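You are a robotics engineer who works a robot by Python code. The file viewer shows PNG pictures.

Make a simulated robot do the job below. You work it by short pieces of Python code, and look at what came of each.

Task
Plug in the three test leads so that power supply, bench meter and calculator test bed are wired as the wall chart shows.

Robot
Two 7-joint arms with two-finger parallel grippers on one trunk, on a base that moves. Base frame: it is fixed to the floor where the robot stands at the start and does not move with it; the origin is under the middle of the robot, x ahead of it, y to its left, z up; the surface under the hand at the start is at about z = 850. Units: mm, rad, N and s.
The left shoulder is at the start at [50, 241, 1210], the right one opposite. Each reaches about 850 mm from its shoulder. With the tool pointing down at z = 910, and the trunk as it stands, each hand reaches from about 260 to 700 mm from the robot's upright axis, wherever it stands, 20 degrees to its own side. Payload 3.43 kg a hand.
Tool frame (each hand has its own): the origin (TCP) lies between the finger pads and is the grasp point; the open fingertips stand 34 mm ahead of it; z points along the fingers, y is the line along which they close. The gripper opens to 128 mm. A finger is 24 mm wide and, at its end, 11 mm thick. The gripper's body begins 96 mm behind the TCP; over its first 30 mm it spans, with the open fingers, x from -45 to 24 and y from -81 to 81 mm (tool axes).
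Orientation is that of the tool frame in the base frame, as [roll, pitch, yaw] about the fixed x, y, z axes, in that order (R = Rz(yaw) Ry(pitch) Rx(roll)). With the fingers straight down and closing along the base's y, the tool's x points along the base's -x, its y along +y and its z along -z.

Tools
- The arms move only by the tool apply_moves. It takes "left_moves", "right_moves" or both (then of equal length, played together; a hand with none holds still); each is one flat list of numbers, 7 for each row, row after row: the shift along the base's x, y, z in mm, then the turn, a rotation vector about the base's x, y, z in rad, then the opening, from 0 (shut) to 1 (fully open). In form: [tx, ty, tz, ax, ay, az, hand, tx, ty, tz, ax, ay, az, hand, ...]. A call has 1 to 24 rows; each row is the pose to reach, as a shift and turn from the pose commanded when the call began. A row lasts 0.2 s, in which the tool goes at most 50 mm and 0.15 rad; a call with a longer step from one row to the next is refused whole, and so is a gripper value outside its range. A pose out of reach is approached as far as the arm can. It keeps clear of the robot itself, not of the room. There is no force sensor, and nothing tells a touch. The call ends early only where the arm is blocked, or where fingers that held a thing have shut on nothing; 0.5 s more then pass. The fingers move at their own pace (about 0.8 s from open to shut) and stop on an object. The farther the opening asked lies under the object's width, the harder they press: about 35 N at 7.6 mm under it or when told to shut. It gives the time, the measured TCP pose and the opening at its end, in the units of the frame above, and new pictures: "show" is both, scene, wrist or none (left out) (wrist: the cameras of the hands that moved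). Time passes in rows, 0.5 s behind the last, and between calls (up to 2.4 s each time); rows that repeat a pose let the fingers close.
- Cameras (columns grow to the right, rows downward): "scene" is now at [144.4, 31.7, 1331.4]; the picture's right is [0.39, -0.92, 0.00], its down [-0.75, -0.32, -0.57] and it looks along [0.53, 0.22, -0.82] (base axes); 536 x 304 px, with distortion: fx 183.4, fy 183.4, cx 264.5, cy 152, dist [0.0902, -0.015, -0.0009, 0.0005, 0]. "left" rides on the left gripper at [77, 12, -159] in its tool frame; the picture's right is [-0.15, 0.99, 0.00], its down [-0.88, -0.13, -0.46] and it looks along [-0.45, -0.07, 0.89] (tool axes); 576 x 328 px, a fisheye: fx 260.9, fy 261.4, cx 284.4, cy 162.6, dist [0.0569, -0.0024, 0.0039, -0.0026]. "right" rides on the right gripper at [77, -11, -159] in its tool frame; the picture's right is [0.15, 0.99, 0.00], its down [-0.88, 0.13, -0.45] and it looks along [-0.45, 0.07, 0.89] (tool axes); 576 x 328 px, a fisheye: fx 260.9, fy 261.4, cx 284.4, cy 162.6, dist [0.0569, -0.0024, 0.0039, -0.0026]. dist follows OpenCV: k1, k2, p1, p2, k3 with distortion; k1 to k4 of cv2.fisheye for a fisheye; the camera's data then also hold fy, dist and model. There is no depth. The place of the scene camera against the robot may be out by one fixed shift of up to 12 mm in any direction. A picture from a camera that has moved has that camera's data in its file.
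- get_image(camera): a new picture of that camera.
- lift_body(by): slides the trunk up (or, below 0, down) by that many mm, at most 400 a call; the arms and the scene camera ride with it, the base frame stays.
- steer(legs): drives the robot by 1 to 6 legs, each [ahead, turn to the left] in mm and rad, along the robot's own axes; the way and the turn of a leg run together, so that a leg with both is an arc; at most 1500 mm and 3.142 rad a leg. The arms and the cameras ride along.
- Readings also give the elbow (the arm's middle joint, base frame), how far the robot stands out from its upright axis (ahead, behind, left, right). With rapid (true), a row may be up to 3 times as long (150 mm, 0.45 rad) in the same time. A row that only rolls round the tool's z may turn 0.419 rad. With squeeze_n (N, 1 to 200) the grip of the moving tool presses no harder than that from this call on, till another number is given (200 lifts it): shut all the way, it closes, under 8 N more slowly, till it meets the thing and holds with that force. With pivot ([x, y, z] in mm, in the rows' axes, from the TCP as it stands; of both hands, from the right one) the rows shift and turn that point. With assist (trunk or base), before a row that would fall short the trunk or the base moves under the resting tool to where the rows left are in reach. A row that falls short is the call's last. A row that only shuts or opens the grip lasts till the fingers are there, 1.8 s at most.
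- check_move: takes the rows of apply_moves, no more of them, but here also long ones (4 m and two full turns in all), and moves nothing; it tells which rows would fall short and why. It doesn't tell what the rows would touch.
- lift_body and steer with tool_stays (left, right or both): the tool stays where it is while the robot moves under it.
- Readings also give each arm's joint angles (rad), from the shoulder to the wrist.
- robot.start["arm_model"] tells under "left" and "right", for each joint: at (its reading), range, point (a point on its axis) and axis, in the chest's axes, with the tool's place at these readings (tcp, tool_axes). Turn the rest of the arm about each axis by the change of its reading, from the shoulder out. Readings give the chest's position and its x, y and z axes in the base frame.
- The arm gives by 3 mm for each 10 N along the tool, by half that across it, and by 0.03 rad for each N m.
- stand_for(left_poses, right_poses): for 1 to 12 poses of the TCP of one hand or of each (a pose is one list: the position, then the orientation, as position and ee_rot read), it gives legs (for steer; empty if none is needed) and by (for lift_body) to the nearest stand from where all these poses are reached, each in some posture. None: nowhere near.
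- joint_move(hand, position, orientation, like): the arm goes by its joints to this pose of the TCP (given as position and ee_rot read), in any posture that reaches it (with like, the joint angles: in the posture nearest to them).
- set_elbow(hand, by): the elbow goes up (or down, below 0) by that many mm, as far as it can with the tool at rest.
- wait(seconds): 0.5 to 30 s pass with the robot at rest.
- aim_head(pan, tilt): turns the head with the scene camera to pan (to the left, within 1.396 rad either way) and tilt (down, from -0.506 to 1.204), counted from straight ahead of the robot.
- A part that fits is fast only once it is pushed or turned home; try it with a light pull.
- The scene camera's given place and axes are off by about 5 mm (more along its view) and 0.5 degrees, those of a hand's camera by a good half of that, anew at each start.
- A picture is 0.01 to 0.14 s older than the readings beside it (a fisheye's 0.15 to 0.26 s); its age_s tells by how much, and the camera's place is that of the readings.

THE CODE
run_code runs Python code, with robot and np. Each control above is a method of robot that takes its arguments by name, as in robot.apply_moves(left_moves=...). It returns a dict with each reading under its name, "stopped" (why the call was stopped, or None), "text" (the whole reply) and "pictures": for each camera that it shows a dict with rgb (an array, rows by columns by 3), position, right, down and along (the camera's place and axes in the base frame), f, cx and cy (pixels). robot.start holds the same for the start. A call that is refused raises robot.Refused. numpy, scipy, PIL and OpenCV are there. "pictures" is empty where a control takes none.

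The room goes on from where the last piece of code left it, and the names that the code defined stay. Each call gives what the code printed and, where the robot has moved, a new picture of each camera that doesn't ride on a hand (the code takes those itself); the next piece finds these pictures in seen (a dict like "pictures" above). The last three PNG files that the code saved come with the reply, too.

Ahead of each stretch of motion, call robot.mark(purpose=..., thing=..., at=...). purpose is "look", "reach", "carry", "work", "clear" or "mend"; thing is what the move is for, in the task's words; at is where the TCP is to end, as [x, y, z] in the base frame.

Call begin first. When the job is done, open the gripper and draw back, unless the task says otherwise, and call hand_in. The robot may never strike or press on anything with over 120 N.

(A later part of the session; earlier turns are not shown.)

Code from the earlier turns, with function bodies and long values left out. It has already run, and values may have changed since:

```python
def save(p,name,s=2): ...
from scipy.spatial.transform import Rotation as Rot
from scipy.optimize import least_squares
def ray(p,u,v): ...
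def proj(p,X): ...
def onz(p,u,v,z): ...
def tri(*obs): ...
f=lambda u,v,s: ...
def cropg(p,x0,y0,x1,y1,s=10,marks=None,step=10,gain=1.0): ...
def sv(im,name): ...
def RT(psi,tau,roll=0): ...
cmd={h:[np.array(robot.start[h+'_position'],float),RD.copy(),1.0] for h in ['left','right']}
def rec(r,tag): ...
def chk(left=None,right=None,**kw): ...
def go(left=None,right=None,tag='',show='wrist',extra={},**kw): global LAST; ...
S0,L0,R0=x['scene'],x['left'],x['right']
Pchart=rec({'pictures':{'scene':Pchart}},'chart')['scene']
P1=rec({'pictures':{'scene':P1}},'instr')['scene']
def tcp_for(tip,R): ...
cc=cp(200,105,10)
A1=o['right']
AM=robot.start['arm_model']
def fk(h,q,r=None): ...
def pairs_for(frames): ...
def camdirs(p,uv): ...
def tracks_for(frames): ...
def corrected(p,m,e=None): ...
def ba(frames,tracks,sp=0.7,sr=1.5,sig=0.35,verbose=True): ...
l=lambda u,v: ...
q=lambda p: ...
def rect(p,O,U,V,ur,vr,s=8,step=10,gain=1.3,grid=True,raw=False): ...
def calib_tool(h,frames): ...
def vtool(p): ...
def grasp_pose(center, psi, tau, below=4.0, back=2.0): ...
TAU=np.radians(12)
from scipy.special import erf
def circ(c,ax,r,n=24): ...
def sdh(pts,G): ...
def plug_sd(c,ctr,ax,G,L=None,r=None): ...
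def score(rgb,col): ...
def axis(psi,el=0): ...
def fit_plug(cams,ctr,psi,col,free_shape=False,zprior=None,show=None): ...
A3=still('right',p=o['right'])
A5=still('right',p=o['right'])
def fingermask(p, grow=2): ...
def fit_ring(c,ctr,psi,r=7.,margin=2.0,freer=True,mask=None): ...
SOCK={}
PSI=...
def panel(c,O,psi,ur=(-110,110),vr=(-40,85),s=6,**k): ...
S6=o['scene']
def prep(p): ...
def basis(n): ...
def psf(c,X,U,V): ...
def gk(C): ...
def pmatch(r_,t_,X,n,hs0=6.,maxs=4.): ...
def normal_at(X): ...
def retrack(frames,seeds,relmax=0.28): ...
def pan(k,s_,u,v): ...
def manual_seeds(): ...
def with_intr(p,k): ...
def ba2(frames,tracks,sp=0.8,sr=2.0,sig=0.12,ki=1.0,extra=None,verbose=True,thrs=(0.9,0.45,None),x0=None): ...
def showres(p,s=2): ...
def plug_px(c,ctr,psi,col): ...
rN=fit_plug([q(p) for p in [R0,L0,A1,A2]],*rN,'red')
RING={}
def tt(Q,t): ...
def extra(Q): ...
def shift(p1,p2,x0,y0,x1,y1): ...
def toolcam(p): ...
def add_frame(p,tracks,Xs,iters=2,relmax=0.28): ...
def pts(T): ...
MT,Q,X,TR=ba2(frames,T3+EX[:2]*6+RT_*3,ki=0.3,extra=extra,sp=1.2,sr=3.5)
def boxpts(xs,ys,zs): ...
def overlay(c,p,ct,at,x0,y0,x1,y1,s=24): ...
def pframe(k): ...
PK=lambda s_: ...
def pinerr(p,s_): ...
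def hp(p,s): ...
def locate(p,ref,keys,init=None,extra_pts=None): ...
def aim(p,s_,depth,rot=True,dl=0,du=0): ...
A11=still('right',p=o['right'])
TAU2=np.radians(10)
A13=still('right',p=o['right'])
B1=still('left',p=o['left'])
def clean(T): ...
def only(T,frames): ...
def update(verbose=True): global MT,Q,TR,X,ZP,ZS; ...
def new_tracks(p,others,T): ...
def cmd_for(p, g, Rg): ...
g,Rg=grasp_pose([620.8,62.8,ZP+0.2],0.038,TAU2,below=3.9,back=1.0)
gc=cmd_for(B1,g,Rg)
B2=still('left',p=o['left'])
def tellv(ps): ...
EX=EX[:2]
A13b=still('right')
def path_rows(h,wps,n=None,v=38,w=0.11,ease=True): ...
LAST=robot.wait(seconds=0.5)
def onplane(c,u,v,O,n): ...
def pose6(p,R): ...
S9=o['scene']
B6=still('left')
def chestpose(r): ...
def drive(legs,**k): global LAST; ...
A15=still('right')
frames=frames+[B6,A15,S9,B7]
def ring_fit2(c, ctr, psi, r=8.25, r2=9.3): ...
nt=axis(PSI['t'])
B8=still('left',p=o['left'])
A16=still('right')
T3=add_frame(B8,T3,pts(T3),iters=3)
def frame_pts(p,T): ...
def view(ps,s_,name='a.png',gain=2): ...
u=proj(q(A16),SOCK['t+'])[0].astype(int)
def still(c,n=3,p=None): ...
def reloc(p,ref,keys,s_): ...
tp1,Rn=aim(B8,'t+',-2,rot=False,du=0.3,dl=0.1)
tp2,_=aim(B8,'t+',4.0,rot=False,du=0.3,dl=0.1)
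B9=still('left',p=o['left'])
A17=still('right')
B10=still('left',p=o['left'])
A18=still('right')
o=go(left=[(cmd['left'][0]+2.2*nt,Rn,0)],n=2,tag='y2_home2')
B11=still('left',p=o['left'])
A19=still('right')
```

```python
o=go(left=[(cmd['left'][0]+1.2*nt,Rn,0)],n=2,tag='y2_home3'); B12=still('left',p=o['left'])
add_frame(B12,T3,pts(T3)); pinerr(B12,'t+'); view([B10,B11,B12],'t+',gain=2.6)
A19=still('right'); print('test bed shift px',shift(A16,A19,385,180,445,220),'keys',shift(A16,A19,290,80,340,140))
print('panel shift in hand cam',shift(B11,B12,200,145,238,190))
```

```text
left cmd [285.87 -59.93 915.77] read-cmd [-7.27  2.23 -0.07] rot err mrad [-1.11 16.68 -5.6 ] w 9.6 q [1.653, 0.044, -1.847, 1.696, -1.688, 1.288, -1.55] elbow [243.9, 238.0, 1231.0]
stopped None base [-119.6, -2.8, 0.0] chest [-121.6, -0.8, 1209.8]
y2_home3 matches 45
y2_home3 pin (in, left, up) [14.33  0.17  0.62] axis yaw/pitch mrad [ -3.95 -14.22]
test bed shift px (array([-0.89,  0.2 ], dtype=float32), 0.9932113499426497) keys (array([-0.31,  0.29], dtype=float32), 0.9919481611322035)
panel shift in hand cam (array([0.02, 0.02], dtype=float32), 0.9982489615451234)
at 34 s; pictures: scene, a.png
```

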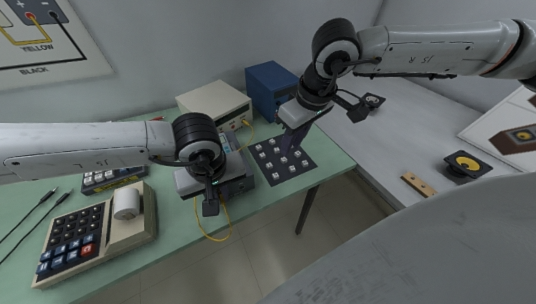

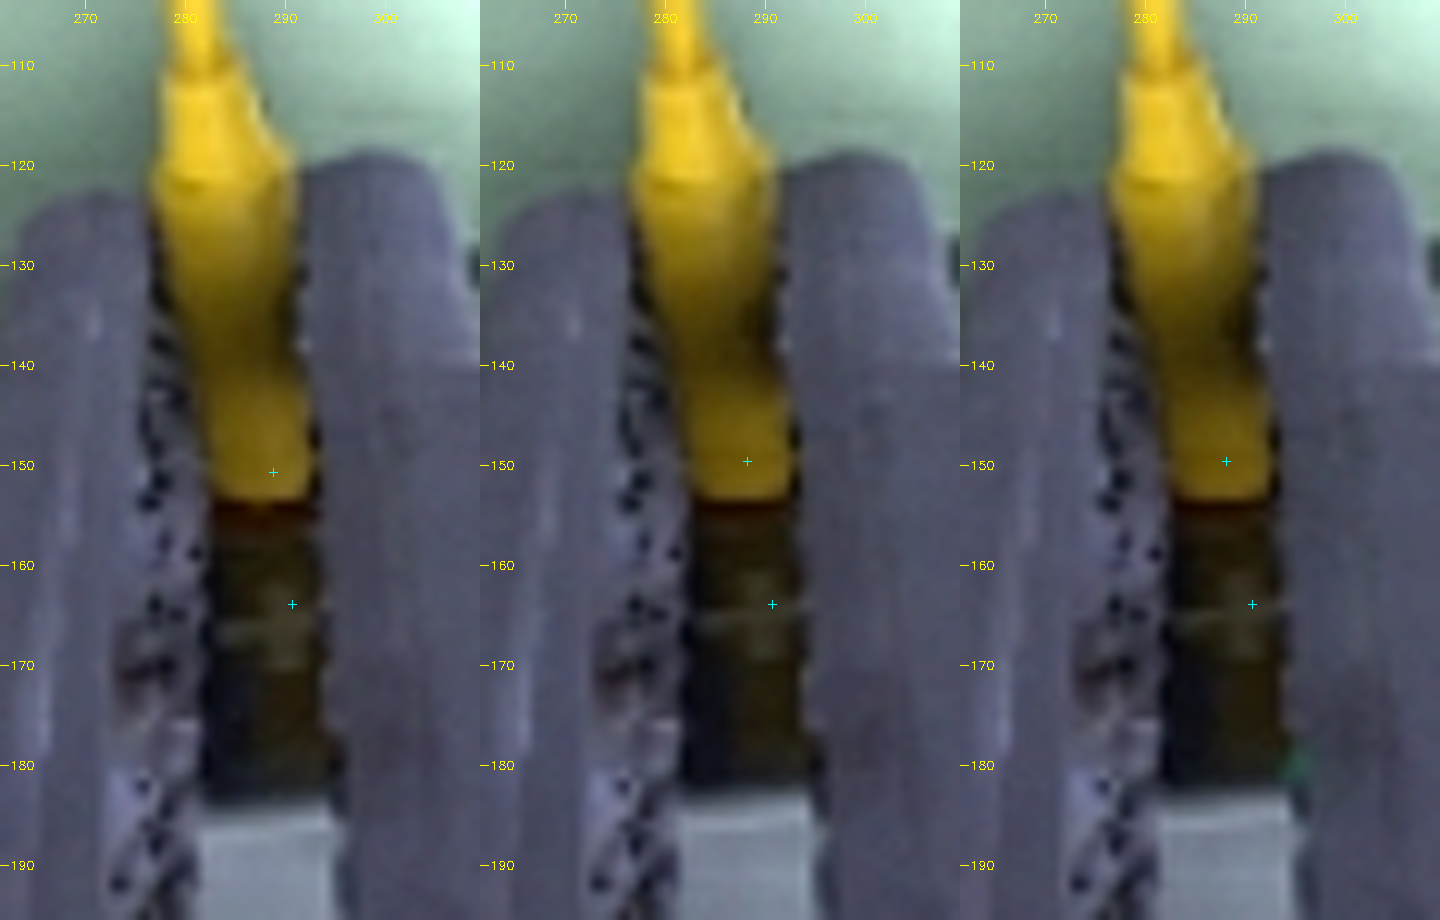

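```python
o=go(left=[(cmd['left'][0]-9.6*nt,Rn,0)],n=3,tag='y2_pull'); B13=still('left',p=o['left'])
add_frame(B13,T3,pts(T3)); pinerr(B13,'t+'); print('panel shift in hand cam',shift(B12,B13,200,145,238,190))
# plan the red and black leads (no motion)
rN=fit_plug([q(p) for p in [L0,A1,B1]],rN[0],rN[1],'red',zprior=(ZP,0.05))
rF=fit_plug([q(p) for p in [A1,B1]],[767,41,ZP],-1.65,'red',zprior=(ZP,0.05),show='a.png')
bA=fit_plug([q(p) for p in [L0,B6,B1]],[516,310,ZP],-0.68,'black',zprior=(ZP,0.05))
bB=fit_plug([q(p) for p in [L0,B6,B1]],[542,346,ZP],-0.68,'black',zprior=(ZP,0.05),show='b.png')
for k in ['p+','pG','p-']:
    RING[k+'2']=[(p['id'],*ring_fit2(q(p),SOCK[k],0.045)) for p in [A11,A13b,A15,A5]]; SOCK[k],e=tri(*[(Q[k_[0]],k_[1],k_[2]) for k_ in RING[k+'2']]); print(k,SOCK[k],e)
for i in range(4):
    a_,b_=[onz(Q[RING[k][i][0]],*RING[k][i][1:],885) for k in ['p+2','p-2']]; print(np.arctan2(b_[0]-a_[0],a_[1]-b_[1]))
```

```text
left cmd [276.31 -59.1  915.77] read-cmd [ 1.69  1.5  -0.47] rot err mrad [-5.86 -4.   -1.17] w 9.6 q [1.658, 0.045, -1.852, 1.721, -1.712, 1.285, -1.518] elbow [238.7, 236.3, 1232.2]
stopped None base [-119.3, -2.8, 0.0] chest [-120.1, -0.6, 1210.1]
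y2_pull matches 42
y2_pull pin (in, left, up) [14.29  0.1   0.63] axis yaw/pitch mrad [-1.87 -6.15]
panel shift in hand cam (array([-0.01, -0.06], dtype=float32), 0.9936728182100583)
plug [724.06  43.66 856.98] psi -1.6292 [1.06] rms 0.53
plug [767.54  40.85 856.98] psi -1.6221 [0.94] rms 0.47
plug [516.68 311.44 856.99] psi -0.6706 [0.57] rms 0.77
plug [543.79 346.07 856.97] psi -0.6715 [0.56] rms 0.81
p+ [ 529.82 -373.18  884.41] [0.0, 0.0, 0.1, 0.1]
pG [ 531.54 -412.86  884.6 ] [0.0, 0.0, 0.1, 0.0]
p- [ 533.51 -452.73  884.31] [0.0, 0.1, 0.0, 0.1]
0.04540497183855918
0.04377143893278512
0.04743823382785908
0.04562675223560731
at 35 s; pictures: scene, a.png, b.png
```

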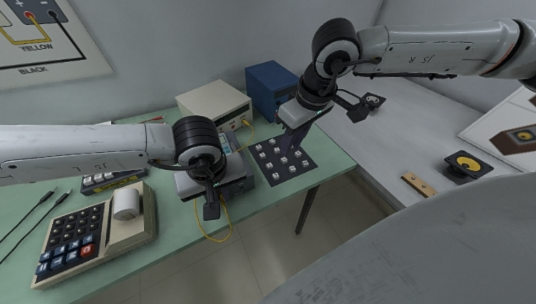

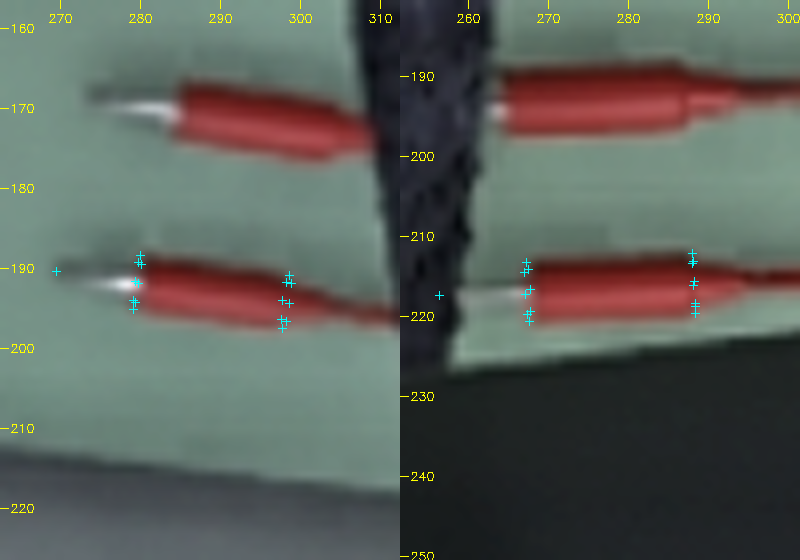

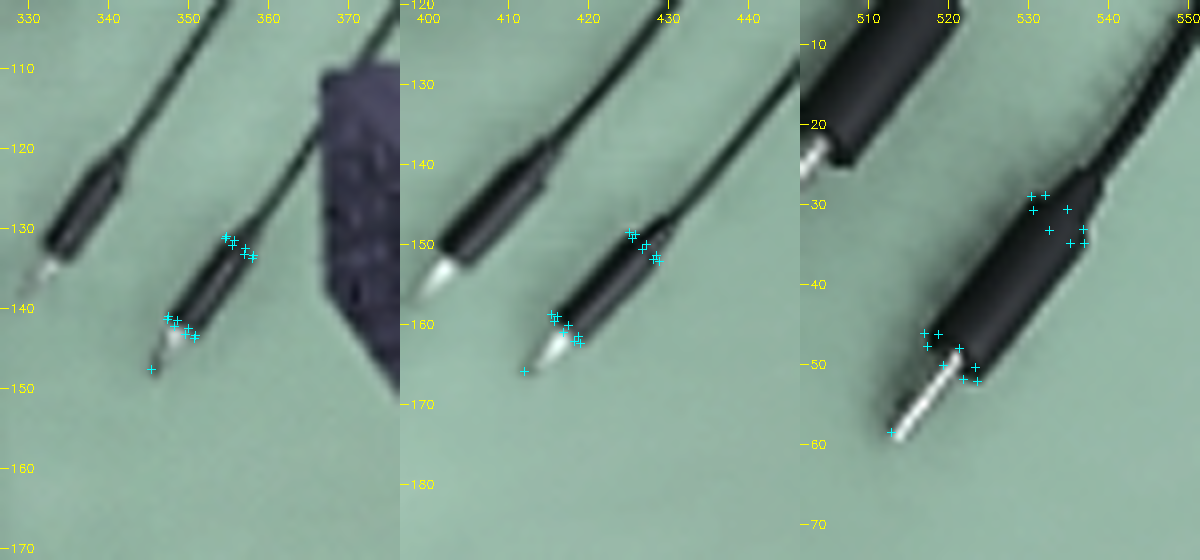

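```python
PSI['p']=0.0457
def ik(h,p,R,base,zc=1210,q0=None):
    Rz=Rot.from_euler('z',base[2]).as_matrix(); pl=Rz.T@(np.array(p)-[base[0],base[1],zc]); Rl=Rz.T@R; sg=1 if h=='left' else -1
    wr=pl-236*Rl[:,2]-[50,241*sg,0]; dist=np.linalg.norm(wr); el=2*np.arccos(min(dist/611,.999)); di=np.arctan2(wr[1],wr[0])*sg
    psi=np.arctan2(-Rl[1,0],-Rl[0,0])*sg
    q0=np.array([1.6,di+el/2,-1.7,el,-1.6,1.3,-3.12+psi-(di-el/2)])
    def res(x):
        a_,b_=fk(h,x); return np.r_[a_-pl,300*Rot.from_matrix(b_@Rl.T).as_rotvec(),(x[0]-1.6)*3,(x[2]+1.7)*1]
    s=least_squares(res,q0); rg=np.array(AM[h]['range'])
    return 'dist %.0f err %.1f margin %.2f'%(dist,np.linalg.norm(s.fun[:6]),np.minimum(s.x-rg[:,0],rg[:,1]-s.x).min()),s.x
TAUP=np.radians(14)
def sockpose(s_,depth,tau):
    R=RT(PSI[PK(s_)],tau); return tcp_for(SOCK[s_]+(depth-31)*axis(PSI[PK(s_)]),R),R
for b_ in [(13,52,0.75),(15,60,0.85)]:
    print(b_); print(' near',*ik('right',*grasp_pose(*rN,TAU),b_)); print(' far',*ik('right',*grasp_pose(*rF,TAUP),b_)); print(' mA',*ik('right',*sockpose('mA',-20,TAU),b_)); print(' mA',*ik('right',*sockpose('mA',21,TAU),b_)); print(' blackA',*ik('right',*grasp_pose(*bA,TAUP),b_))
for hd in [0.5,0.3,0.15,0,-0.15]:
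    b_=(13,55,hd); print(b_,'p+',*ik('right',*sockpose('p+',21,TAUP),b_)); print('     blackB',*ik('left',*grasp_pose(bB[0],-0.67,TAU2),b_))
for b_ in [(-110,-60,0),(-100,-100,0)]: print(b_,'t-',*ik('left',*sockpose('t-',-20,TAU2),b_)); print('   p-',*ik('right',*sockpose('p-',21,TAUP),b_))
for b_ in [(0,-60,0),(-50,-100,0),(-90,-140,0),(-80,-100,0.3)]: print(b_,'p-',*ik('right',*sockpose('p-',21,TAUP),b_))
print('wall',tri((q(Pchart),*cc(868,737)),(q(P1),*f(252,225,3)),(q(S0),*f(795,50,2.5)),(q(S9),*f(213,147,2.5))))
print('wall',tri((q(Pchart),*cc(978,868)),(q(S0),*f(820,101,2.5)),(q(S9),*f(286,180,2.5)),(q(S6),*f(290,219,2.5))))
print('wall',tri((q(Pchart),*cc(762,462)),(q(P1),*f(55,92,3)),(q(S9),*f(73,39,2.5))))
print(X[X[:,2]>1015])
```

```text
(13, 52, 0.75)
 near dist 556 err 0.0 margin 0.55 [ 1.56  0.86 -1.89  0.99 -1.52  1.45 -0.63]
 far dist 599 err 0.0 margin 0.51 [ 1.5   0.65 -1.93  0.54 -1.44  1.47 -0.88]
 mA dist 272 err 0.0 margin 0.16 [ 1.6   2.4  -1.83  2.35 -1.85  1.23 -2.67]
 mA dist 301 err 0.0 margin 0.27 [ 1.59  2.26 -1.81  2.24 -1.83  1.22 -2.63]
 blackA dist 517 err 0.0 margin 0.55 [ 1.57  0.29 -1.88  1.25 -1.65  1.46 -0.73]
(15, 60, 0.85)
 near dist 532 err 0.0 margin 0.55 [ 1.57  1.08 -1.88  1.16 -1.56  1.45 -0.58]
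 far dist 575 err 0.0 margin 0.55 [ 1.54  0.93 -1.92  0.82 -1.5   1.46 -0.77]
 mA dist 275 err 0.0 margin -0.06 [ 1.6   2.62 -1.82  2.34 -1.83  1.22 -2.8 ]
 mA dist 301 err 0.0 margin 0.10 [ 1.6   2.47 -1.81  2.24 -1.81  1.22 -2.74]
 blackA dist 485 err 0.0 margin 0.54 [ 1.57  0.48 -1.87  1.44 -1.68  1.47 -0.64]
(13, 55, 0.5) p+ dist 378 err 0.0 margin 0.13 [ 1.6   2.15 -1.79  1.94 -1.72  1.15 -2.87]
     blackB dist 578 err 0.0 margin -0.59 [ 1.54  0.02 -1.91  0.8  -1.28  1.15 -3.59]
(13, 55, 0.3) p+ dist 393 err 0.0 margin 0.23 [ 1.59  1.8  -1.79  1.88 -1.72  1.15 -2.78]
     blackB dist 529 err 0.0 margin -0.36 [ 1.56  0.41 -1.87  1.18 -1.42  1.12 -3.37]
(13, 55, 0.15) p+ dist 414 err 0.0 margin 0.26 [ 1.59  1.53 -1.79  1.79 -1.71  1.15 -2.74]
     blackB dist 493 err 0.0 margin -0.25 [ 1.57  0.67 -1.86  1.4  -1.5   1.11 -3.25]
(13, 55, 0) p+ dist 440 err 0.0 margin 0.25 [ 1.59  1.26 -1.79  1.67 -1.68  1.14 -2.75]
     blackB dist 458 err 0.0 margin -0.17 [ 1.57  0.93 -1.86  1.58 -1.57  1.11 -3.17]
(13, 55, -0.15) p+ dist 471 err 0.0 margin 0.21 [ 1.59  0.99 -1.79  1.51 -1.64  1.13 -2.79]
     blackB dist 426 err 0.0 margin -0.12 [ 1.58  1.19 -1.86  1.73 -1.62  1.11 -3.12]
(-110, -60, 0) t- dist 390 err 0.0 margin 0.46 [ 1.59  0.06 -1.78  1.89 -1.79  1.4  -1.37]
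   p- dist 545 err 0.0 margin 0.09 [ 1.58  0.81 -1.81  1.07 -1.51  1.12 -2.91]
(-100, -100, 0) t- dist 354 err 0.0 margin 0.47 [ 1.59  0.19 -1.79  2.04 -1.82  1.41 -1.34]
   p- dist 525 err 0.0 margin 0.24 [ 1.58  0.8  -1.81  1.21 -1.57  1.13 -2.76]
(0, -60, 0) p- dist 441 err 0.0 margin 0.35 [ 1.59  1.16 -1.79  1.66 -1.7   1.15 -2.66]
(-50, -100, 0) p- dist 477 err 0.0 margin 0.37 [ 1.58  0.96 -1.79  1.48 -1.67  1.15 -2.63]
(-90, -140, 0) p- dist 508 err 0.0 margin 0.38 [ 1.58  0.78 -1.8   1.31 -1.63  1.14 -2.63]
(-80, -100, 0.3) p- dist 447 err 0.0 margin 0.37 [ 1.59  1.41 -1.79  1.63 -1.7   1.15 -2.63]
wall (array([ 838.53,  144.79, 1073.82]), [0.5, 0.6, 1.0, 1.0])
wall (array([ 843.43,   98.42, 1021.13]), [1.8, 0.5, 1.0, 1.2])
wall (array([ 845.12,  192.91, 1181.72]), [1.6, 2.0, 0.4])
[]
at 35 s; pictures: none, as the robot has not moved
```

```python
p0=cmd['left'][0].copy(); Rl=RT(-0.15,TAU2); pl=np.array([270,250,1120.])
Rr=RT(-2.36,TAU); pr=np.array([355,-470,1105.])
wl=[(p0-10*nt+[0,0,40],Rn,0.24),(p0-25*nt+[0,50,140],Rn,0.26),(pl,Rl,0.26)]
wr=[(np.array([300,-320,1075.]),RT(-0.45,TAU),0.24),(pr,Rr,0.22)]
chk(left=wl,right=wr,w=0.13)
robot.mark(purpose='clear',thing='yellow test lead, second plug',at=list(map(float,pl)))
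o=go(left=[(p0,Rn,0.22)],n=1,tag='y2_open'); B14=still('left',p=o['left'])
robot.mark(purpose='reach',thing='red test lead, first plug',at=list(map(float,grasp_pose(*rN,TAU)[0])))
o=go(left=wl,right=wr,w=0.13,tag='to_red',show='both'); A20=still('right',p=o['right']); B15=still('left',p=o['left'])
sv(np.hstack([cropg(p,262,104,310,196,10,gain=2) for p in [B13,B14]]),'a.png'); save(A20,'b.png',2.5); save(o['scene'],'c.png',2.5)
```

```text
22 rows: every row is in reach
left cmd [276.31 -59.1  915.77] read-cmd [0.49 2.7  0.13] rot err mrad [-5.86 -4.   -1.17] w 28.4 q [1.658, 0.047, -1.852, 1.724, -1.712, 1.285, -1.517] elbow [240.0, 239.8, 1232.0]
stopped None base [-119.6, -2.8, 0.0] chest [-120.6, -0.4, 1210.2]
left cmd [ 270.  250. 1120.] read-cmd [ 0.6  1.8 -1.2] rot err mrad [-3.57  0.07 -3.22] w 31.9 q [1.981, 1.091, -1.534, 2.128, -1.33, 1.695, -2.234] elbow [77.7, 506.8, 1274.0]
right cmd [ 355. -470. 1105.] read-cmd [ 1.6 -1.4 -2.1] rot err mrad [ 2.81  2.15 -8.34] w 29.6 q [1.965, 1.0, -1.782, 1.257, -1.517, 1.932, -0.555] elbow [104.7, -487.9, 1277.4]
stopped None base [-119.6, -2.8, 0.0] chest [-120.5, -0.5, 1210.3]
at 40 s; pictures: scene, a.png, b.png, c.png
```

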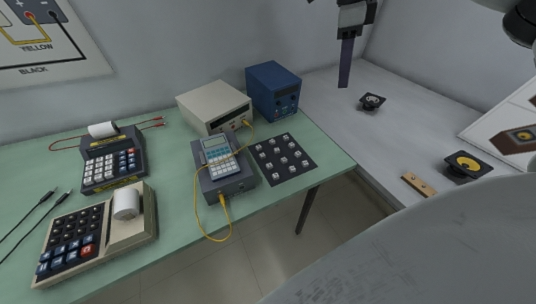

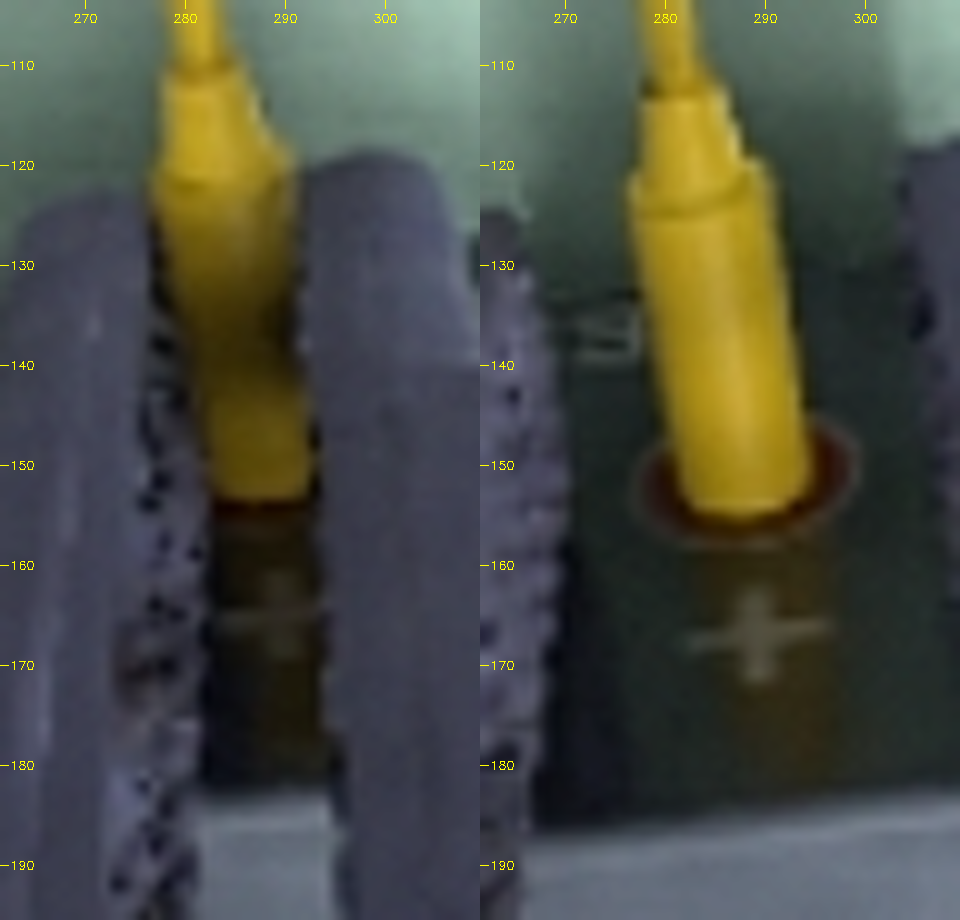

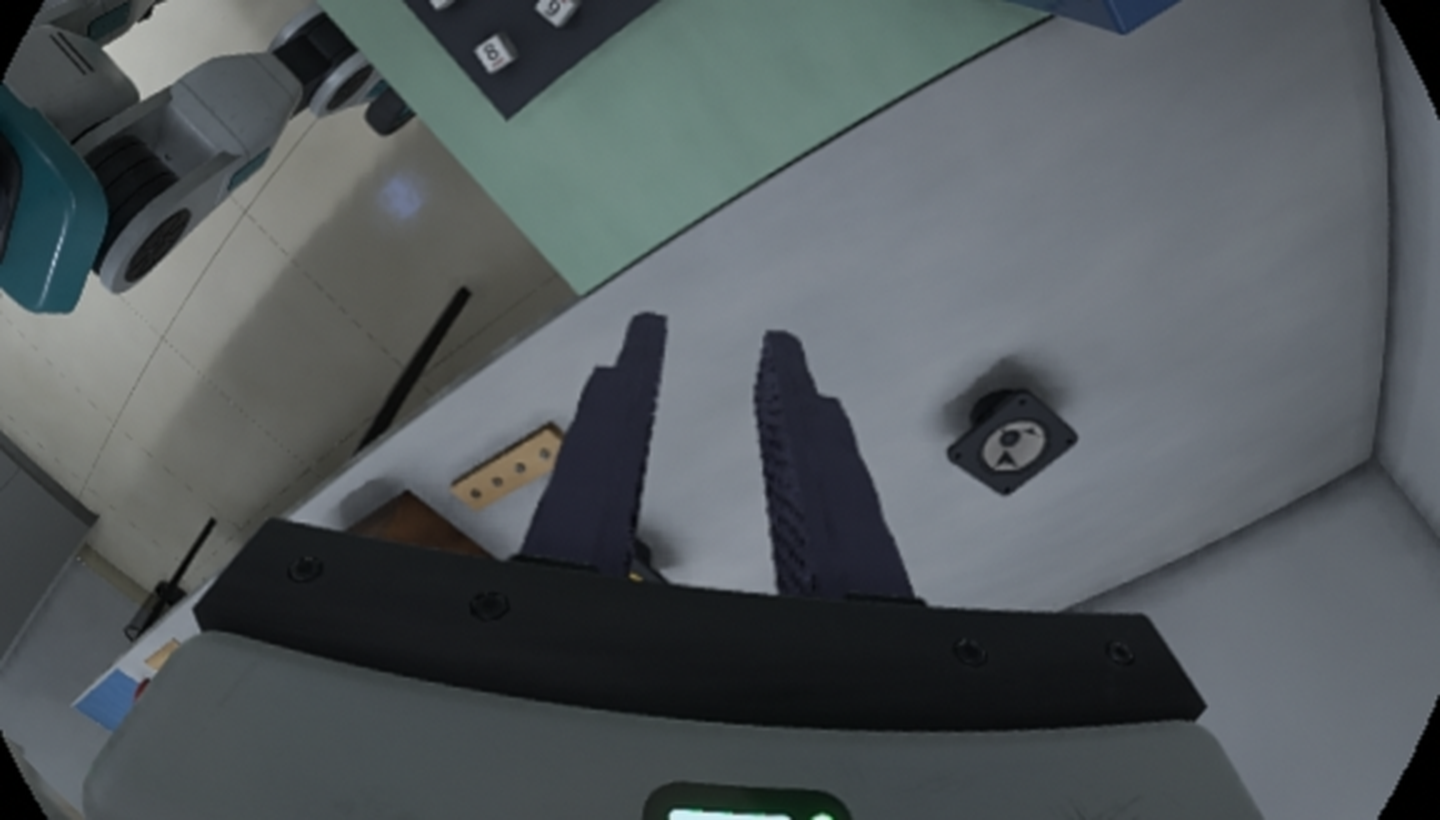

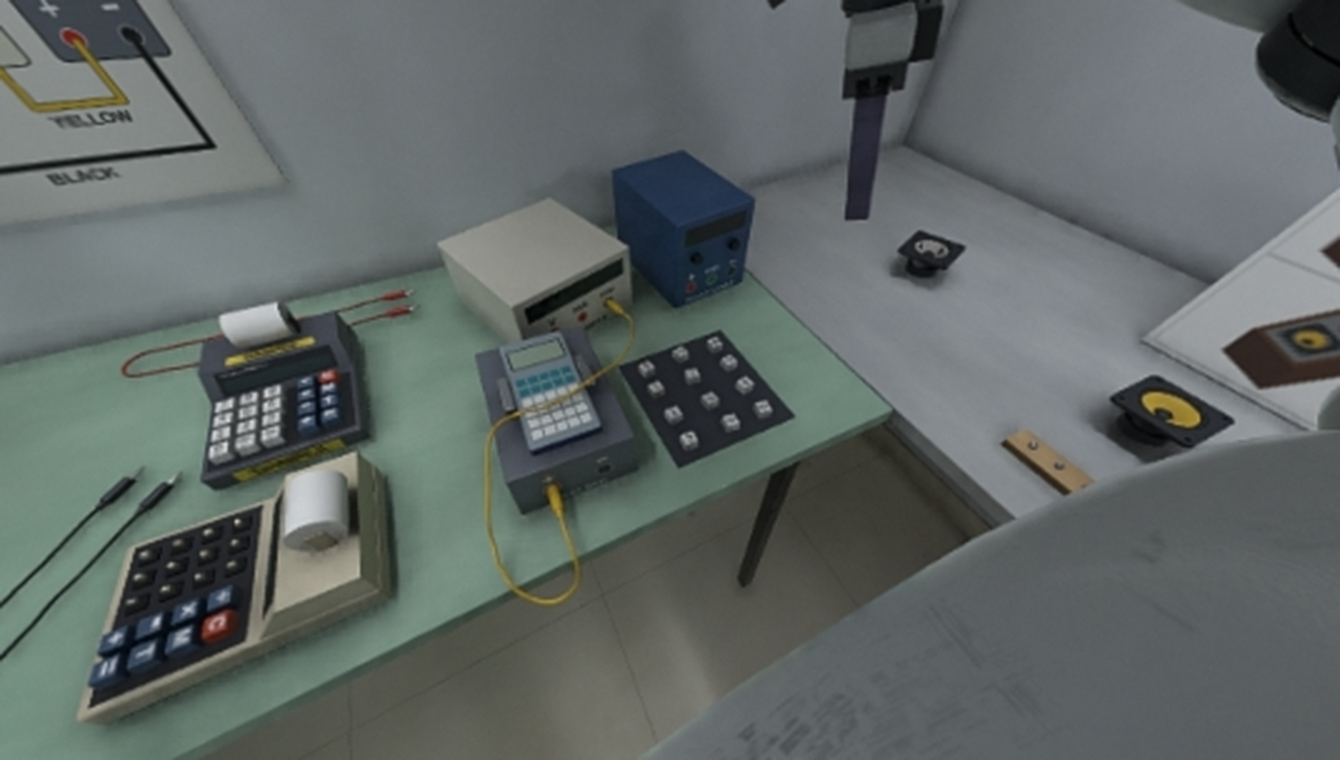

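```python
S10=o['scene']
o=drive([[148,0.77]]); S11=still('scene',p=o['scene']); A21=still('right'); save(S11,'a.png',2.5); save(A21,'b.png',2.5); print(LAST['text'])
```

```text
left cmd [ 122.27  503.88 1120.  ] read-cmd [-0.27 -0.48 -0.7 ] rot err mrad [-1.25 -2.67 -2.41] w 31.9 q [1.981, 1.087, -1.532, 2.128, -1.33, 1.695, -2.229] elbow [-193.4, 556.7, 1275.6]
right cmd [ 681.55   42.54 1105.  ] read-cmd [ 1.95 -0.74 -1.7 ] rot err mrad [-1.66 -3.47 -5.39] w 29.6 q [1.965, 0.998, -1.782, 1.26, -1.522, 1.932, -0.553] elbow [513.0, -148.5, 1278.1]
stopped None base [11.7, 56.7, 0.766] chest [13.4, 52.9, 1211.0]
clock: 42.8
left_position: [122.0, 503.4, 1119.3]
left_ee_rot: [-3.139, 0.176, -2.53]
left_width: 31.9
left_joint angles: [1.981, 1.087, -1.532, 2.128, -1.33, 1.695, -2.229]
left_elbow: [-193.4, 556.7, 1275.6]
right_position: [683.5, 41.8, 1103.3]
right_ee_rot: [3.138, 0.211, 1.539]
right_width: 29.6
right_joint angles: [1.965, 0.998, -1.782, 1.26, -1.522, 1.932, -0.553]
right_elbow: [513.0, -148.5, 1278.1]
trunk travel left (down, up): [-382.0, 20.0]
robot x, y, heading: [11.7, 56.7, 0.766]
stands out: [569.0, 280.0, 567.0, 554.0]
chest position: [13.4, 52.9, 1211.0]
chest axes: [[0.7224, 0.6915, 0.0004], [-0.6915, 0.7224, 0.0004], [0.0, -0.0006, 1.0]]
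head pan, tilt: [-0.501, 0.85]
at 43 s; pictures: scene, a.png, b.png
```

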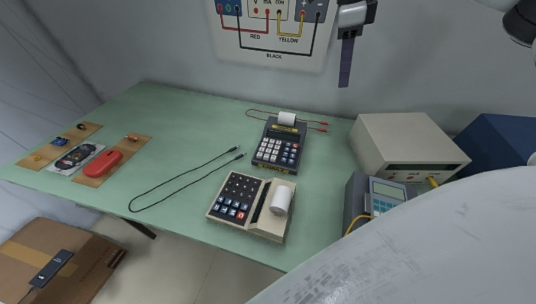

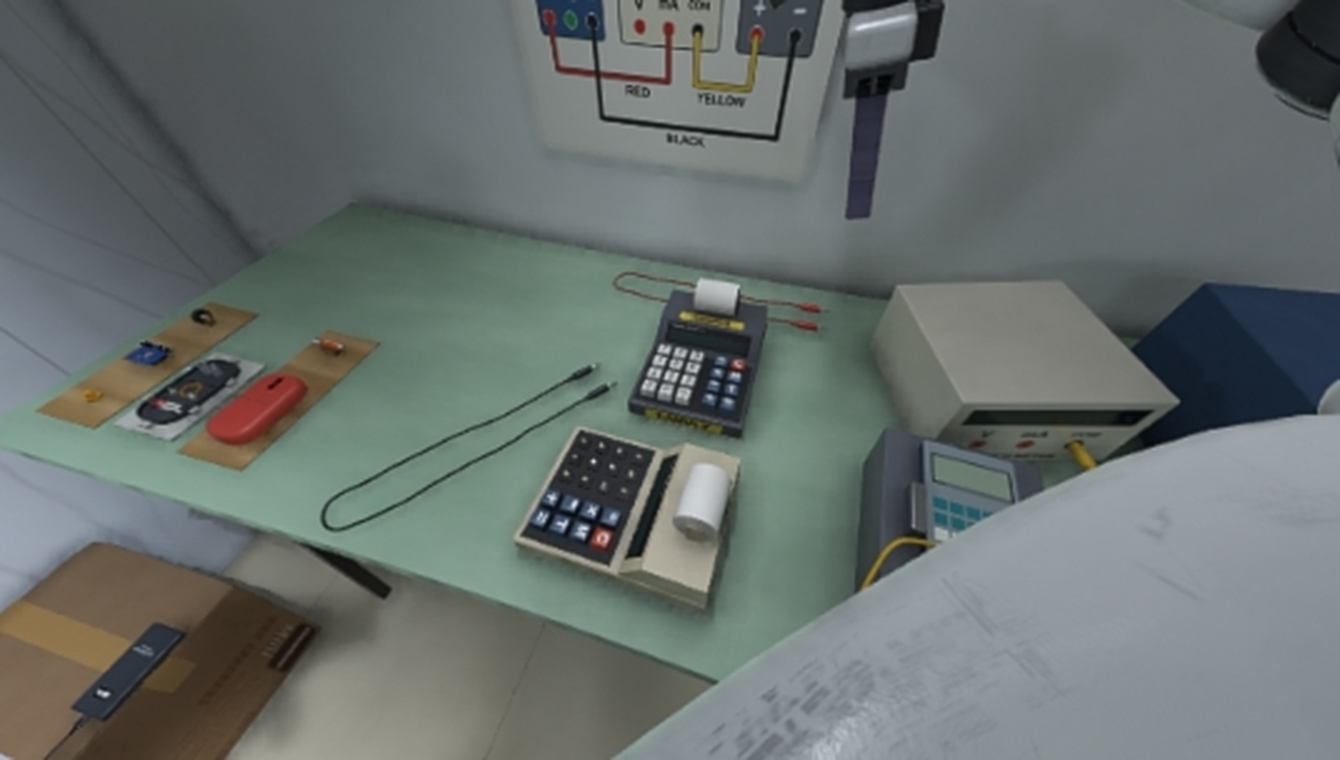

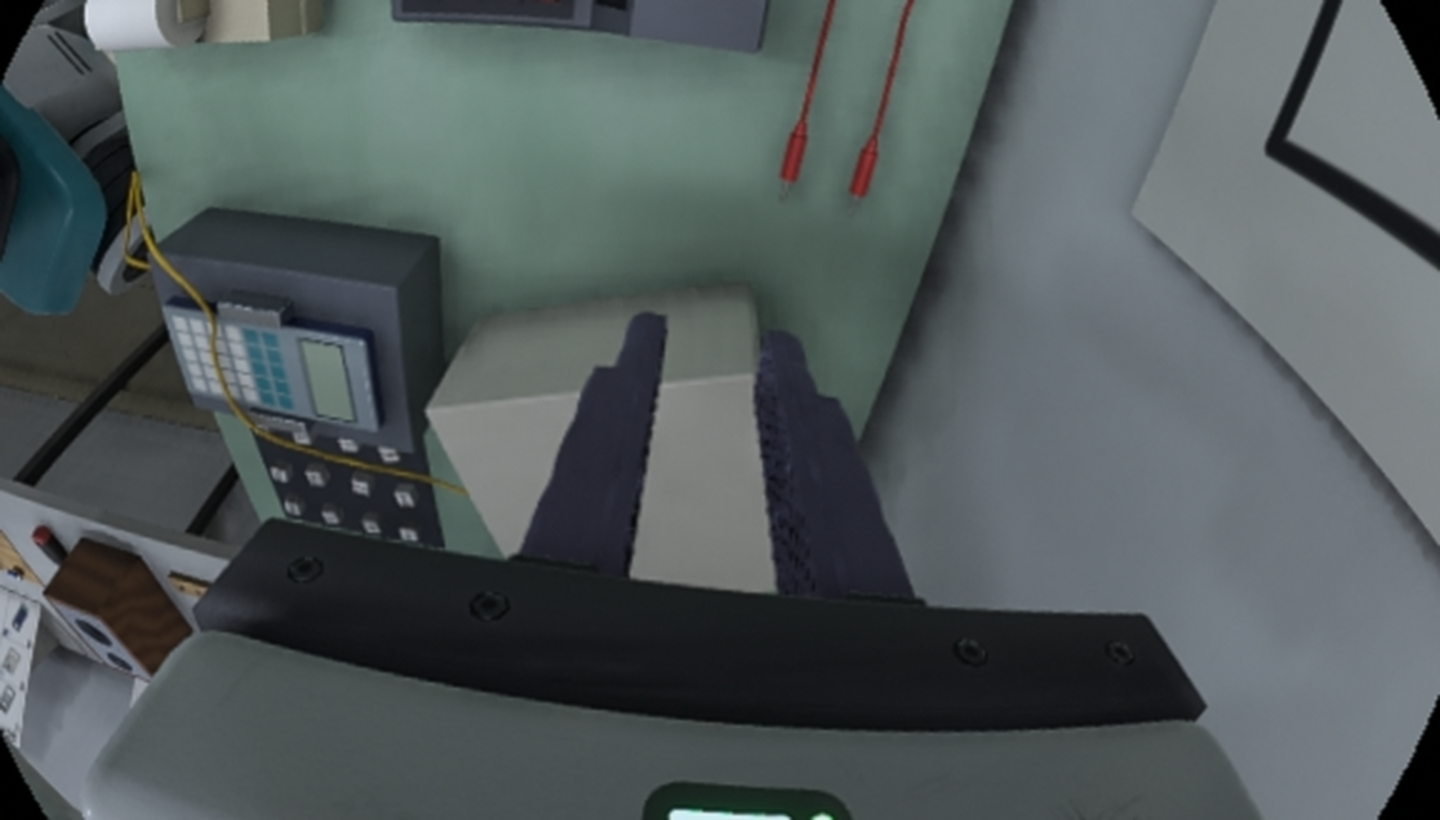

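```python
T3=add_frame(S11,T3,pts(T3),iters=3); T3=add_frame(A21,T3,pts(T3),iters=3)
sv(np.hstack([cropg(A21,440,70,470,100,12,gain=1.5),cropg(A21,497,45,527,75,12,gain=1.5),cropg(S11,300,48,330,78,12,gain=1.5),cropg(S6,70,62,100,92,12,gain=1.5),cropg(S6,100,72,130,102,12,gain=1.5)]),'a.png')
fit_plug([q(A21)],*rN,'red',zprior=(ZP,0.01)); fit_plug([q(A21)],*rF,'red',zprior=(ZP,0.01))
tellv([A21])
tc=toolcam(A21)
for uv in [(270,518),(1145,615)]: print('rail corner',onz(tc,*f(*uv,2.5),-96))
for uv in [(85,765),(1255,800)]:
    o_,d=ray(tc,*f(*uv,2.5)); print('housing',o_+d*(20-o_[0])/d[0])
print('wall',tri((q(A21),*f(1277,146,2.5)),(q(P1),*f(252,225,3)),(q(S11),*f(776,137,2.5))))
print('wall',tri((q(A21),*f(1131,213,2.5)),(q(S6),*f(290,219,2.5)),(q(S11),*f(800,183,2.5))))
for uv in [(1000,30),(930,250),(862,430)]: print('table edge',onz(q(A21),*f(*uv,2.5),ZP-5))
sv(cropg(S11,200,0,340,75,9,gain=1.4),'b.png')
```

```text
drive matches 238
still matches 81
plug [725.91  43.78 856.98] psi -1.6315 [1.09] rms 0.30
plug [770.    41.26 856.98] psi -1.6320 [1.07] rms 0.27
still [ 683.68   46.92 1105.77] -cmd [2.13 4.38 0.77] -read [0.18 5.12 2.47] rot-cmd [-6.34  1.48 -3.15]
rail corner [ 22.22 -63.59 -96.  ]
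rail corner [ 22.06  64.7  -96.  ]
housing [  20.    -64.77 -136.43]
housing [  20.     65.86 -129.16]
wall (array([ 846.53,  146.25, 1071.9 ]), [0.2, 0.7, 0.8])
wall (array([ 841.46,   98.28, 1019.31]), [0.9, 2.6, 3.0])
table edge [832.66 143.32 851.98]
table edge [828.38  -4.28 851.98]
table edge [ 821.92 -164.26  851.98]
at 43 s; pictures: a.png, b.png
```

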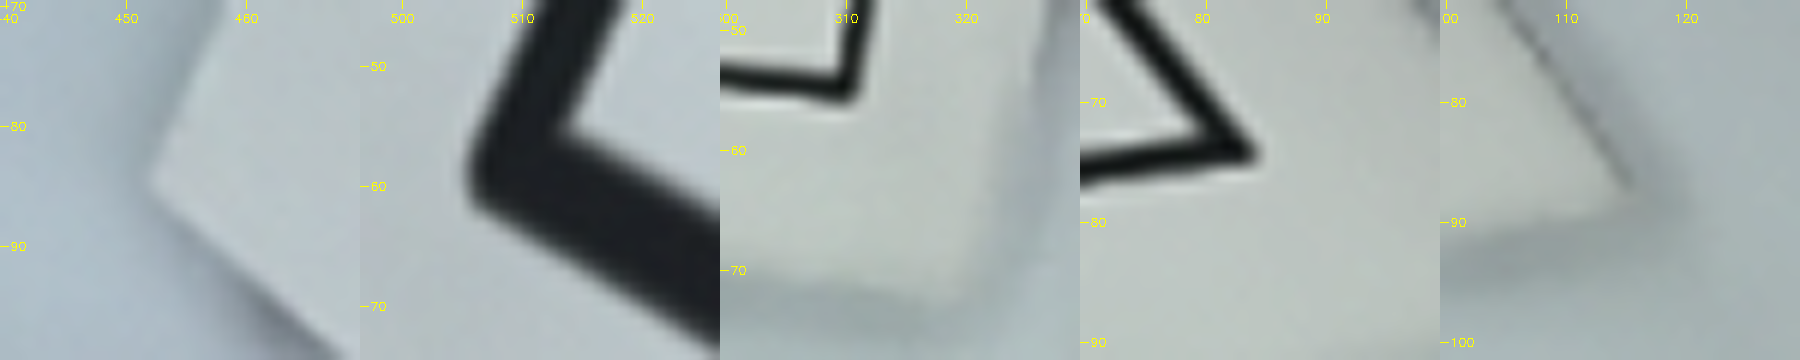

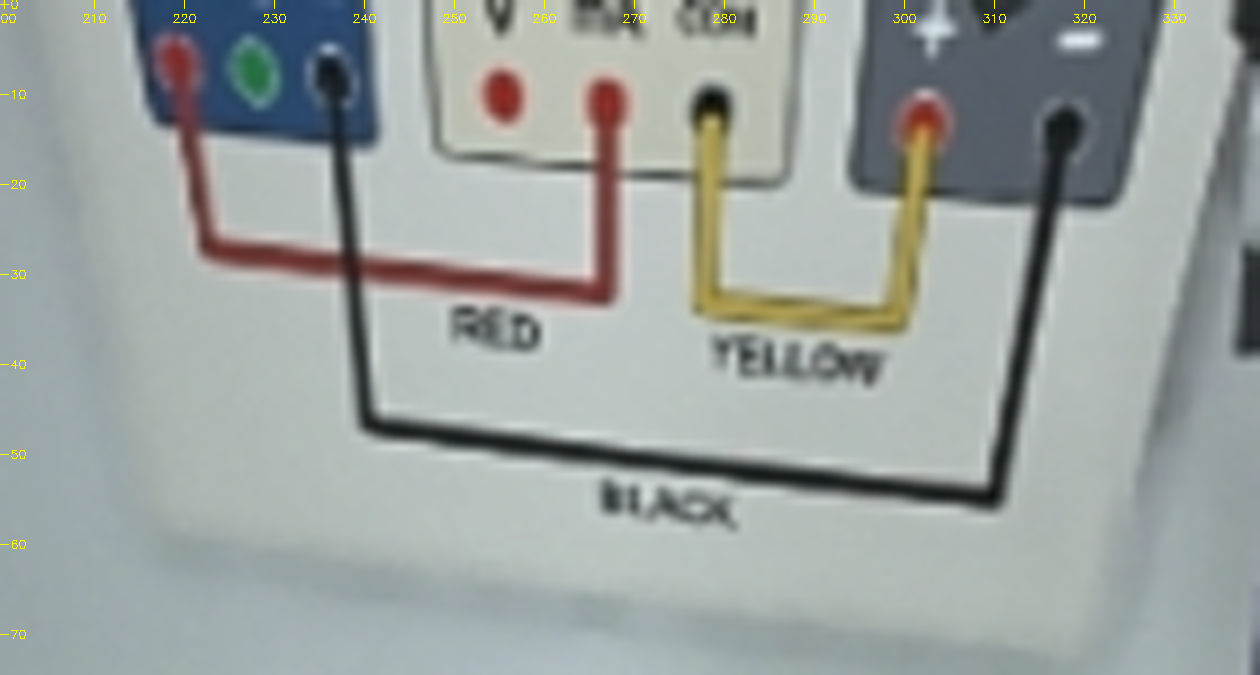

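```python
def plug_px(c,ctr,psi,col):
    ctr=np.array(ctr,float); u=proj(c,ctr)[0]; H,W=c['rgb'].shape[:2]; ax=axis(psi)
    yy,xx=np.mgrid[max(int(u[1])-35,0):min(int(u[1])+35,H),max(int(u[0])-35,0):min(int(u[0])+35,W)]; G=np.c_[xx.ravel(),yy.ravel()]
    b_,_=plug_sd(c,ctr,ax,G); G=G[(b_<5)&~fingermask(c,2)[G[:,1],G[:,0]]]
    rgb=c.get('rgbf',c['rgb'])[G[:,1],G[:,0]].astype(float); Y=rgb@[.299,.587,.114]
    y={'yellow':rgb[:,0]-Y-0.6*(rgb[:,2]-Y),'red':rgb[:,1]-0.5*rgb[:,0],'black':np.maximum(Y,np.percentile(Y,25))}[col]
    def res(x):
        _,d=plug_sd(c,ctr+[x[0],x[1],0],ax,G); a_=0.5-0.5*erf((d+x[3])/((1+x[2])*1.414)); A=np.c_[a_,np.ones(len(a_))]
        return np.r_[(A@np.linalg.lstsq(A,y,rcond=None)[0]-y)/y.std()*3,x[3]*3]
    s=least_squares(res,np.zeros(4),loss='soft_l1'); return proj(c,ctr+[s.x[0],s.x[1],0])[0]
rN=(np.array([725,43.7,ZP]),-1.63); rF=(np.array([769,41,ZP]),-1.63)
tN=[(p['id'],*plug_px(q(p),*rN,'red')) for p in [A21,L0,S0,P1,S9,S11,A1,B1]]
tF=[(p['id'],*plug_px(q(p),*rF,'red')) for p in [A21,S0,S9,S11,A1]]
tN=[k for k in tN if k[0]!=L0['id']]
for t in (tN,tF): print(*tri(*[(Q[k[0]],k[1],k[2]) for k in t]))
tC=[(A21['id'],509.6,58.3),(S11['id'],309.9,54.8),(P1['id'],82.3,74.7)]; print(*tri(*[(Q[k[0]],k[1],k[2]) for k in tC]))
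RT_=[RING['V'],RING['mA'],RING['p+2'],RING['pG2'],RING['p-2'],RING['t+'],RING['t-'],tN,tF,tC]
frames=[p for p in frames if p['id'] not in (B2['id'],A3['id'],A13['id'])]+[S11,A21]
EX=[[k for k in t if k[0]!=A3['id']] for t in EX]
update()
rN=fit_plug([q(A21)],*rN,'red',zprior=(ZP,0.01)); rF=fit_plug([q(A21)],*rF,'red',zprior=(ZP,0.01)); print(tt(Q,tN),tt(Q,tF)); tellv([A21])
g,Rg=grasp_pose(*rN,TAU,below=3.8,back=1.5); gc=cmd_for(A21,g,Rg)
o=go(right=[(gc+[-4,3,90],Rg,0.24),(gc+[0,0,12],Rg,0.22)],tag='r1_near'); A22=still('right',p=o['right']); save(A22,'a.png',2.5)
```

```text
Traceback (most recent call last):
  File "code56", line 13, in <module>
    tN=[(p['id'],*plug_px(q(p),*rN,'red')) for p in [A21,L0,S0,P1,S9,S11,A1,B1]]
                  ~~~~~~~^^^^^^^^^^^^^^^^
  File "code56", line 7, in plug_px
    y={'yellow':rgb[:,0]-Y-0.6*(rgb[:,2]-Y),'red':rgb[:,1]-0.5*rgb[:,0],'black':np.maximum(Y,np.percentile(Y,25))}[col]
                                                                                             ~~~~~~~~~~~~~^^^^^^
IndexError: index -1 is out of bounds for axis 0 with size 0
at 43 s; pictures: none, as the robot has not moved
```

```python
tN=[(p['id'],*plug_px(q(p),*rN,'red')) for p in [A21,S0,P1,S9,S11,A1,B1]]
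tF=[(p['id'],*plug_px(q(p),*rF,'red')) for p in [A21,S0,S9,S11,A1]]
for t in (tN,tF): print(*tri(*[(Q[k[0]],k[1],k[2]) for k in t]))
tC=[(A21['id'],509.6,58.3),(S11['id'],309.9,54.8),(P1['id'],82.3,74.7)]; print(*tri(*[(Q[k[0]],k[1],k[2]) for k in tC]))
RT_=[RING['V'],RING['mA'],RING['p+2'],RING['pG2'],RING['p-2'],RING['t+'],RING['t-'],tN,tF,tC]
frames=[p for p in frames if p['id'] not in (B2['id'],A3['id'],A13['id'])]+[S11,A21]
EX=[[k for k in t if k[0]!=A3['id']] for t in EX]
update()
rN=fit_plug([q(A21)],*rN,'red',zprior=(ZP,0.01)); rF=fit_plug([q(A21)],*rF,'red',zprior=(ZP,0.01)); print(tt(Q,tN),tt(Q,tF)); tellv([A21])
assert np.linalg.norm(rN[0]-[725,44,857])<4
g,Rg=grasp_pose(*rN,TAU,below=3.8,back=1.5); gc=cmd_for(A21,g,Rg)
o=go(right=[(gc+[-4,3,90],Rg,0.24),(gc+[0,0,12],Rg,0.22)],tag='r1_near'); A22=still('right',p=o['right']); save(A22,'a.png',2.5)
```

```text
[725.33  43.97 855.95] [0.8, 0.2, 0.9, 0.7, 1.0, 0.4, 0.5]
[769.95  41.39 854.81] [0.9, 0.0, 1.5, 0.7, 0.2]
[ 843.13  146.84 1073.35] [1.1, 0.6, 1.3]
tracks 523 rms 0.15478580745690346 median 0.0953569649701253
scene [ 5.25  0.98 -1.92  0.93 -3.25  4.11] [ 1.06  0.31 -0.52 -0.39  0.84 -0.32]
left [-0.53  2.36  0.98 -6.85 -2.72  2.17] [ 1.78 -0.48 -0.39 -0.04 -0.76 -0.45]
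right [ 0.69 -0.57 -1.46  3.18 -1.48  0.15] [-0.21 -0.82 -0.16  0.15  0.43 -0.3 ]
0 scene start 388 [-1.05  0.37 -0.33  1.52 -0.15 -0.24] 0.082
1 left start 214 [-0.61 -0.59  0.61  1.47 -1.7  -0.12] 0.122
2 right start 205 [-0.81 -0.33  0.29  0.54 -0.93 -0.44] 0.097
3 scene chart 129 [-1.24 -0.51  1.06 -0.22  2.01  0.1 ] 0.099
4 scene instr 350 [ 0.51 -0.99 -0.97 -0.85 -0.56  0.06] 0.106
6 right y1_above 125 [ 1.07  0.03  1.49  0.26  6.24 -1.58] 0.070
7 right y1_near 111 [ 2.03 -1.68  1.12  2.66  6.06  0.78] 0.066
9 right y1_shut 89 [ 0.53 -0.96  1.27 -1.27  1.24 -0.46] 0.096
11 right y1_carry 195 [ 0.08 -1.08 -1.51  4.17 -2.9   0.42] 0.108
13 right y1_pre 66 [-0.61  0.76 -1.46  1.03  1.12  0.39] 0.072
24 left y2_above 91 [-0.7   1.11  2.42 -2.85  9.11  0.1 ] 0.099
29 left still 74 [-0.26 -1.09 -0.54 -0.54 -1.7  -0.04] 0.097
28 right still 129 [ 0.61 -0.18 -0.1   1.77 -1.29 -1.36] 0.093
20 right y1_pull 55 [-0.12  0.17 -0.05 -0.03  2.63 -0.93] 0.068
34 left still 258 [ 1.24  0.59 -1.23 -0.97  0.47 -2.26] 0.107
38 right still 88 [ 0.27  2.06 -0.27 -0.22  0.06 -1.11] 0.106
33 scene drive 263 [ 0.89 -0.46 -0.33 -1.3  -0.01 -0.08] 0.097
37 left y2_front 61 [ 0.5   0.65  1.03 -0.61 -2.92 -0.02] 0.092
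54 scene drive 240 [-0.55 -0.34  0.12  1.11  0.25  0.11] 0.103
55 right still 86 [-0.2   1.75 -0.75 -1.27  3.69  3.56] 0.117
right cam in tool [  78.27  -11.12 -159.15] -> [  78.78  -11.12 -157.54    0.8 ] res [-0.16  1.08 -0.33  0.18  0.03 -0.01  0.46 -1.28  0.2   0.    0.65]
left cam in tool [  74.81   10.23 -159.15] -> [  74.53   10.12 -157.32    0.51] res [-0.2  -0.09 -0.43  0.42  0.2   0.23  0.37 -0.57 -0.11 -0.04  0.73]
ZP 856.9723244058923 ZS 884.6166684267243 psi m 0.26328690479259936 [np.float64(1.1680258010682678), np.float64(-0.8717696821861409), np.float64(0.305392927640014)]
plug [724.85  41.28 856.97] psi -1.6337 [1.05] rms 0.27
plug [768.82  38.7  856.97] psi -1.6325 [1.09] rms 0.25
[724.52  41.32 856.95] [768.81  38.67 856.03]
still [ 682.76   44.24 1104.59] -cmd [ 1.21  1.7  -0.41] -read [-0.74  2.44  1.29] rot-cmd [-5.64  0.84 -1.52]
right cmd [724.21  48.32 901.29] read-cmd [ 2.79  1.88 -2.79] rot err mrad [-4.78 -3.21 -4.16] w 29.6 q [1.539, 0.904, -1.82, 1.019, -1.573, 1.501, -0.616] elbow [527.4, -108.9, 1199.8]
stopped None base [11.8, 56.9, 0.766] chest [13.8, 54.0, 1209.9]
at 45 s; pictures: scene, a.png
```

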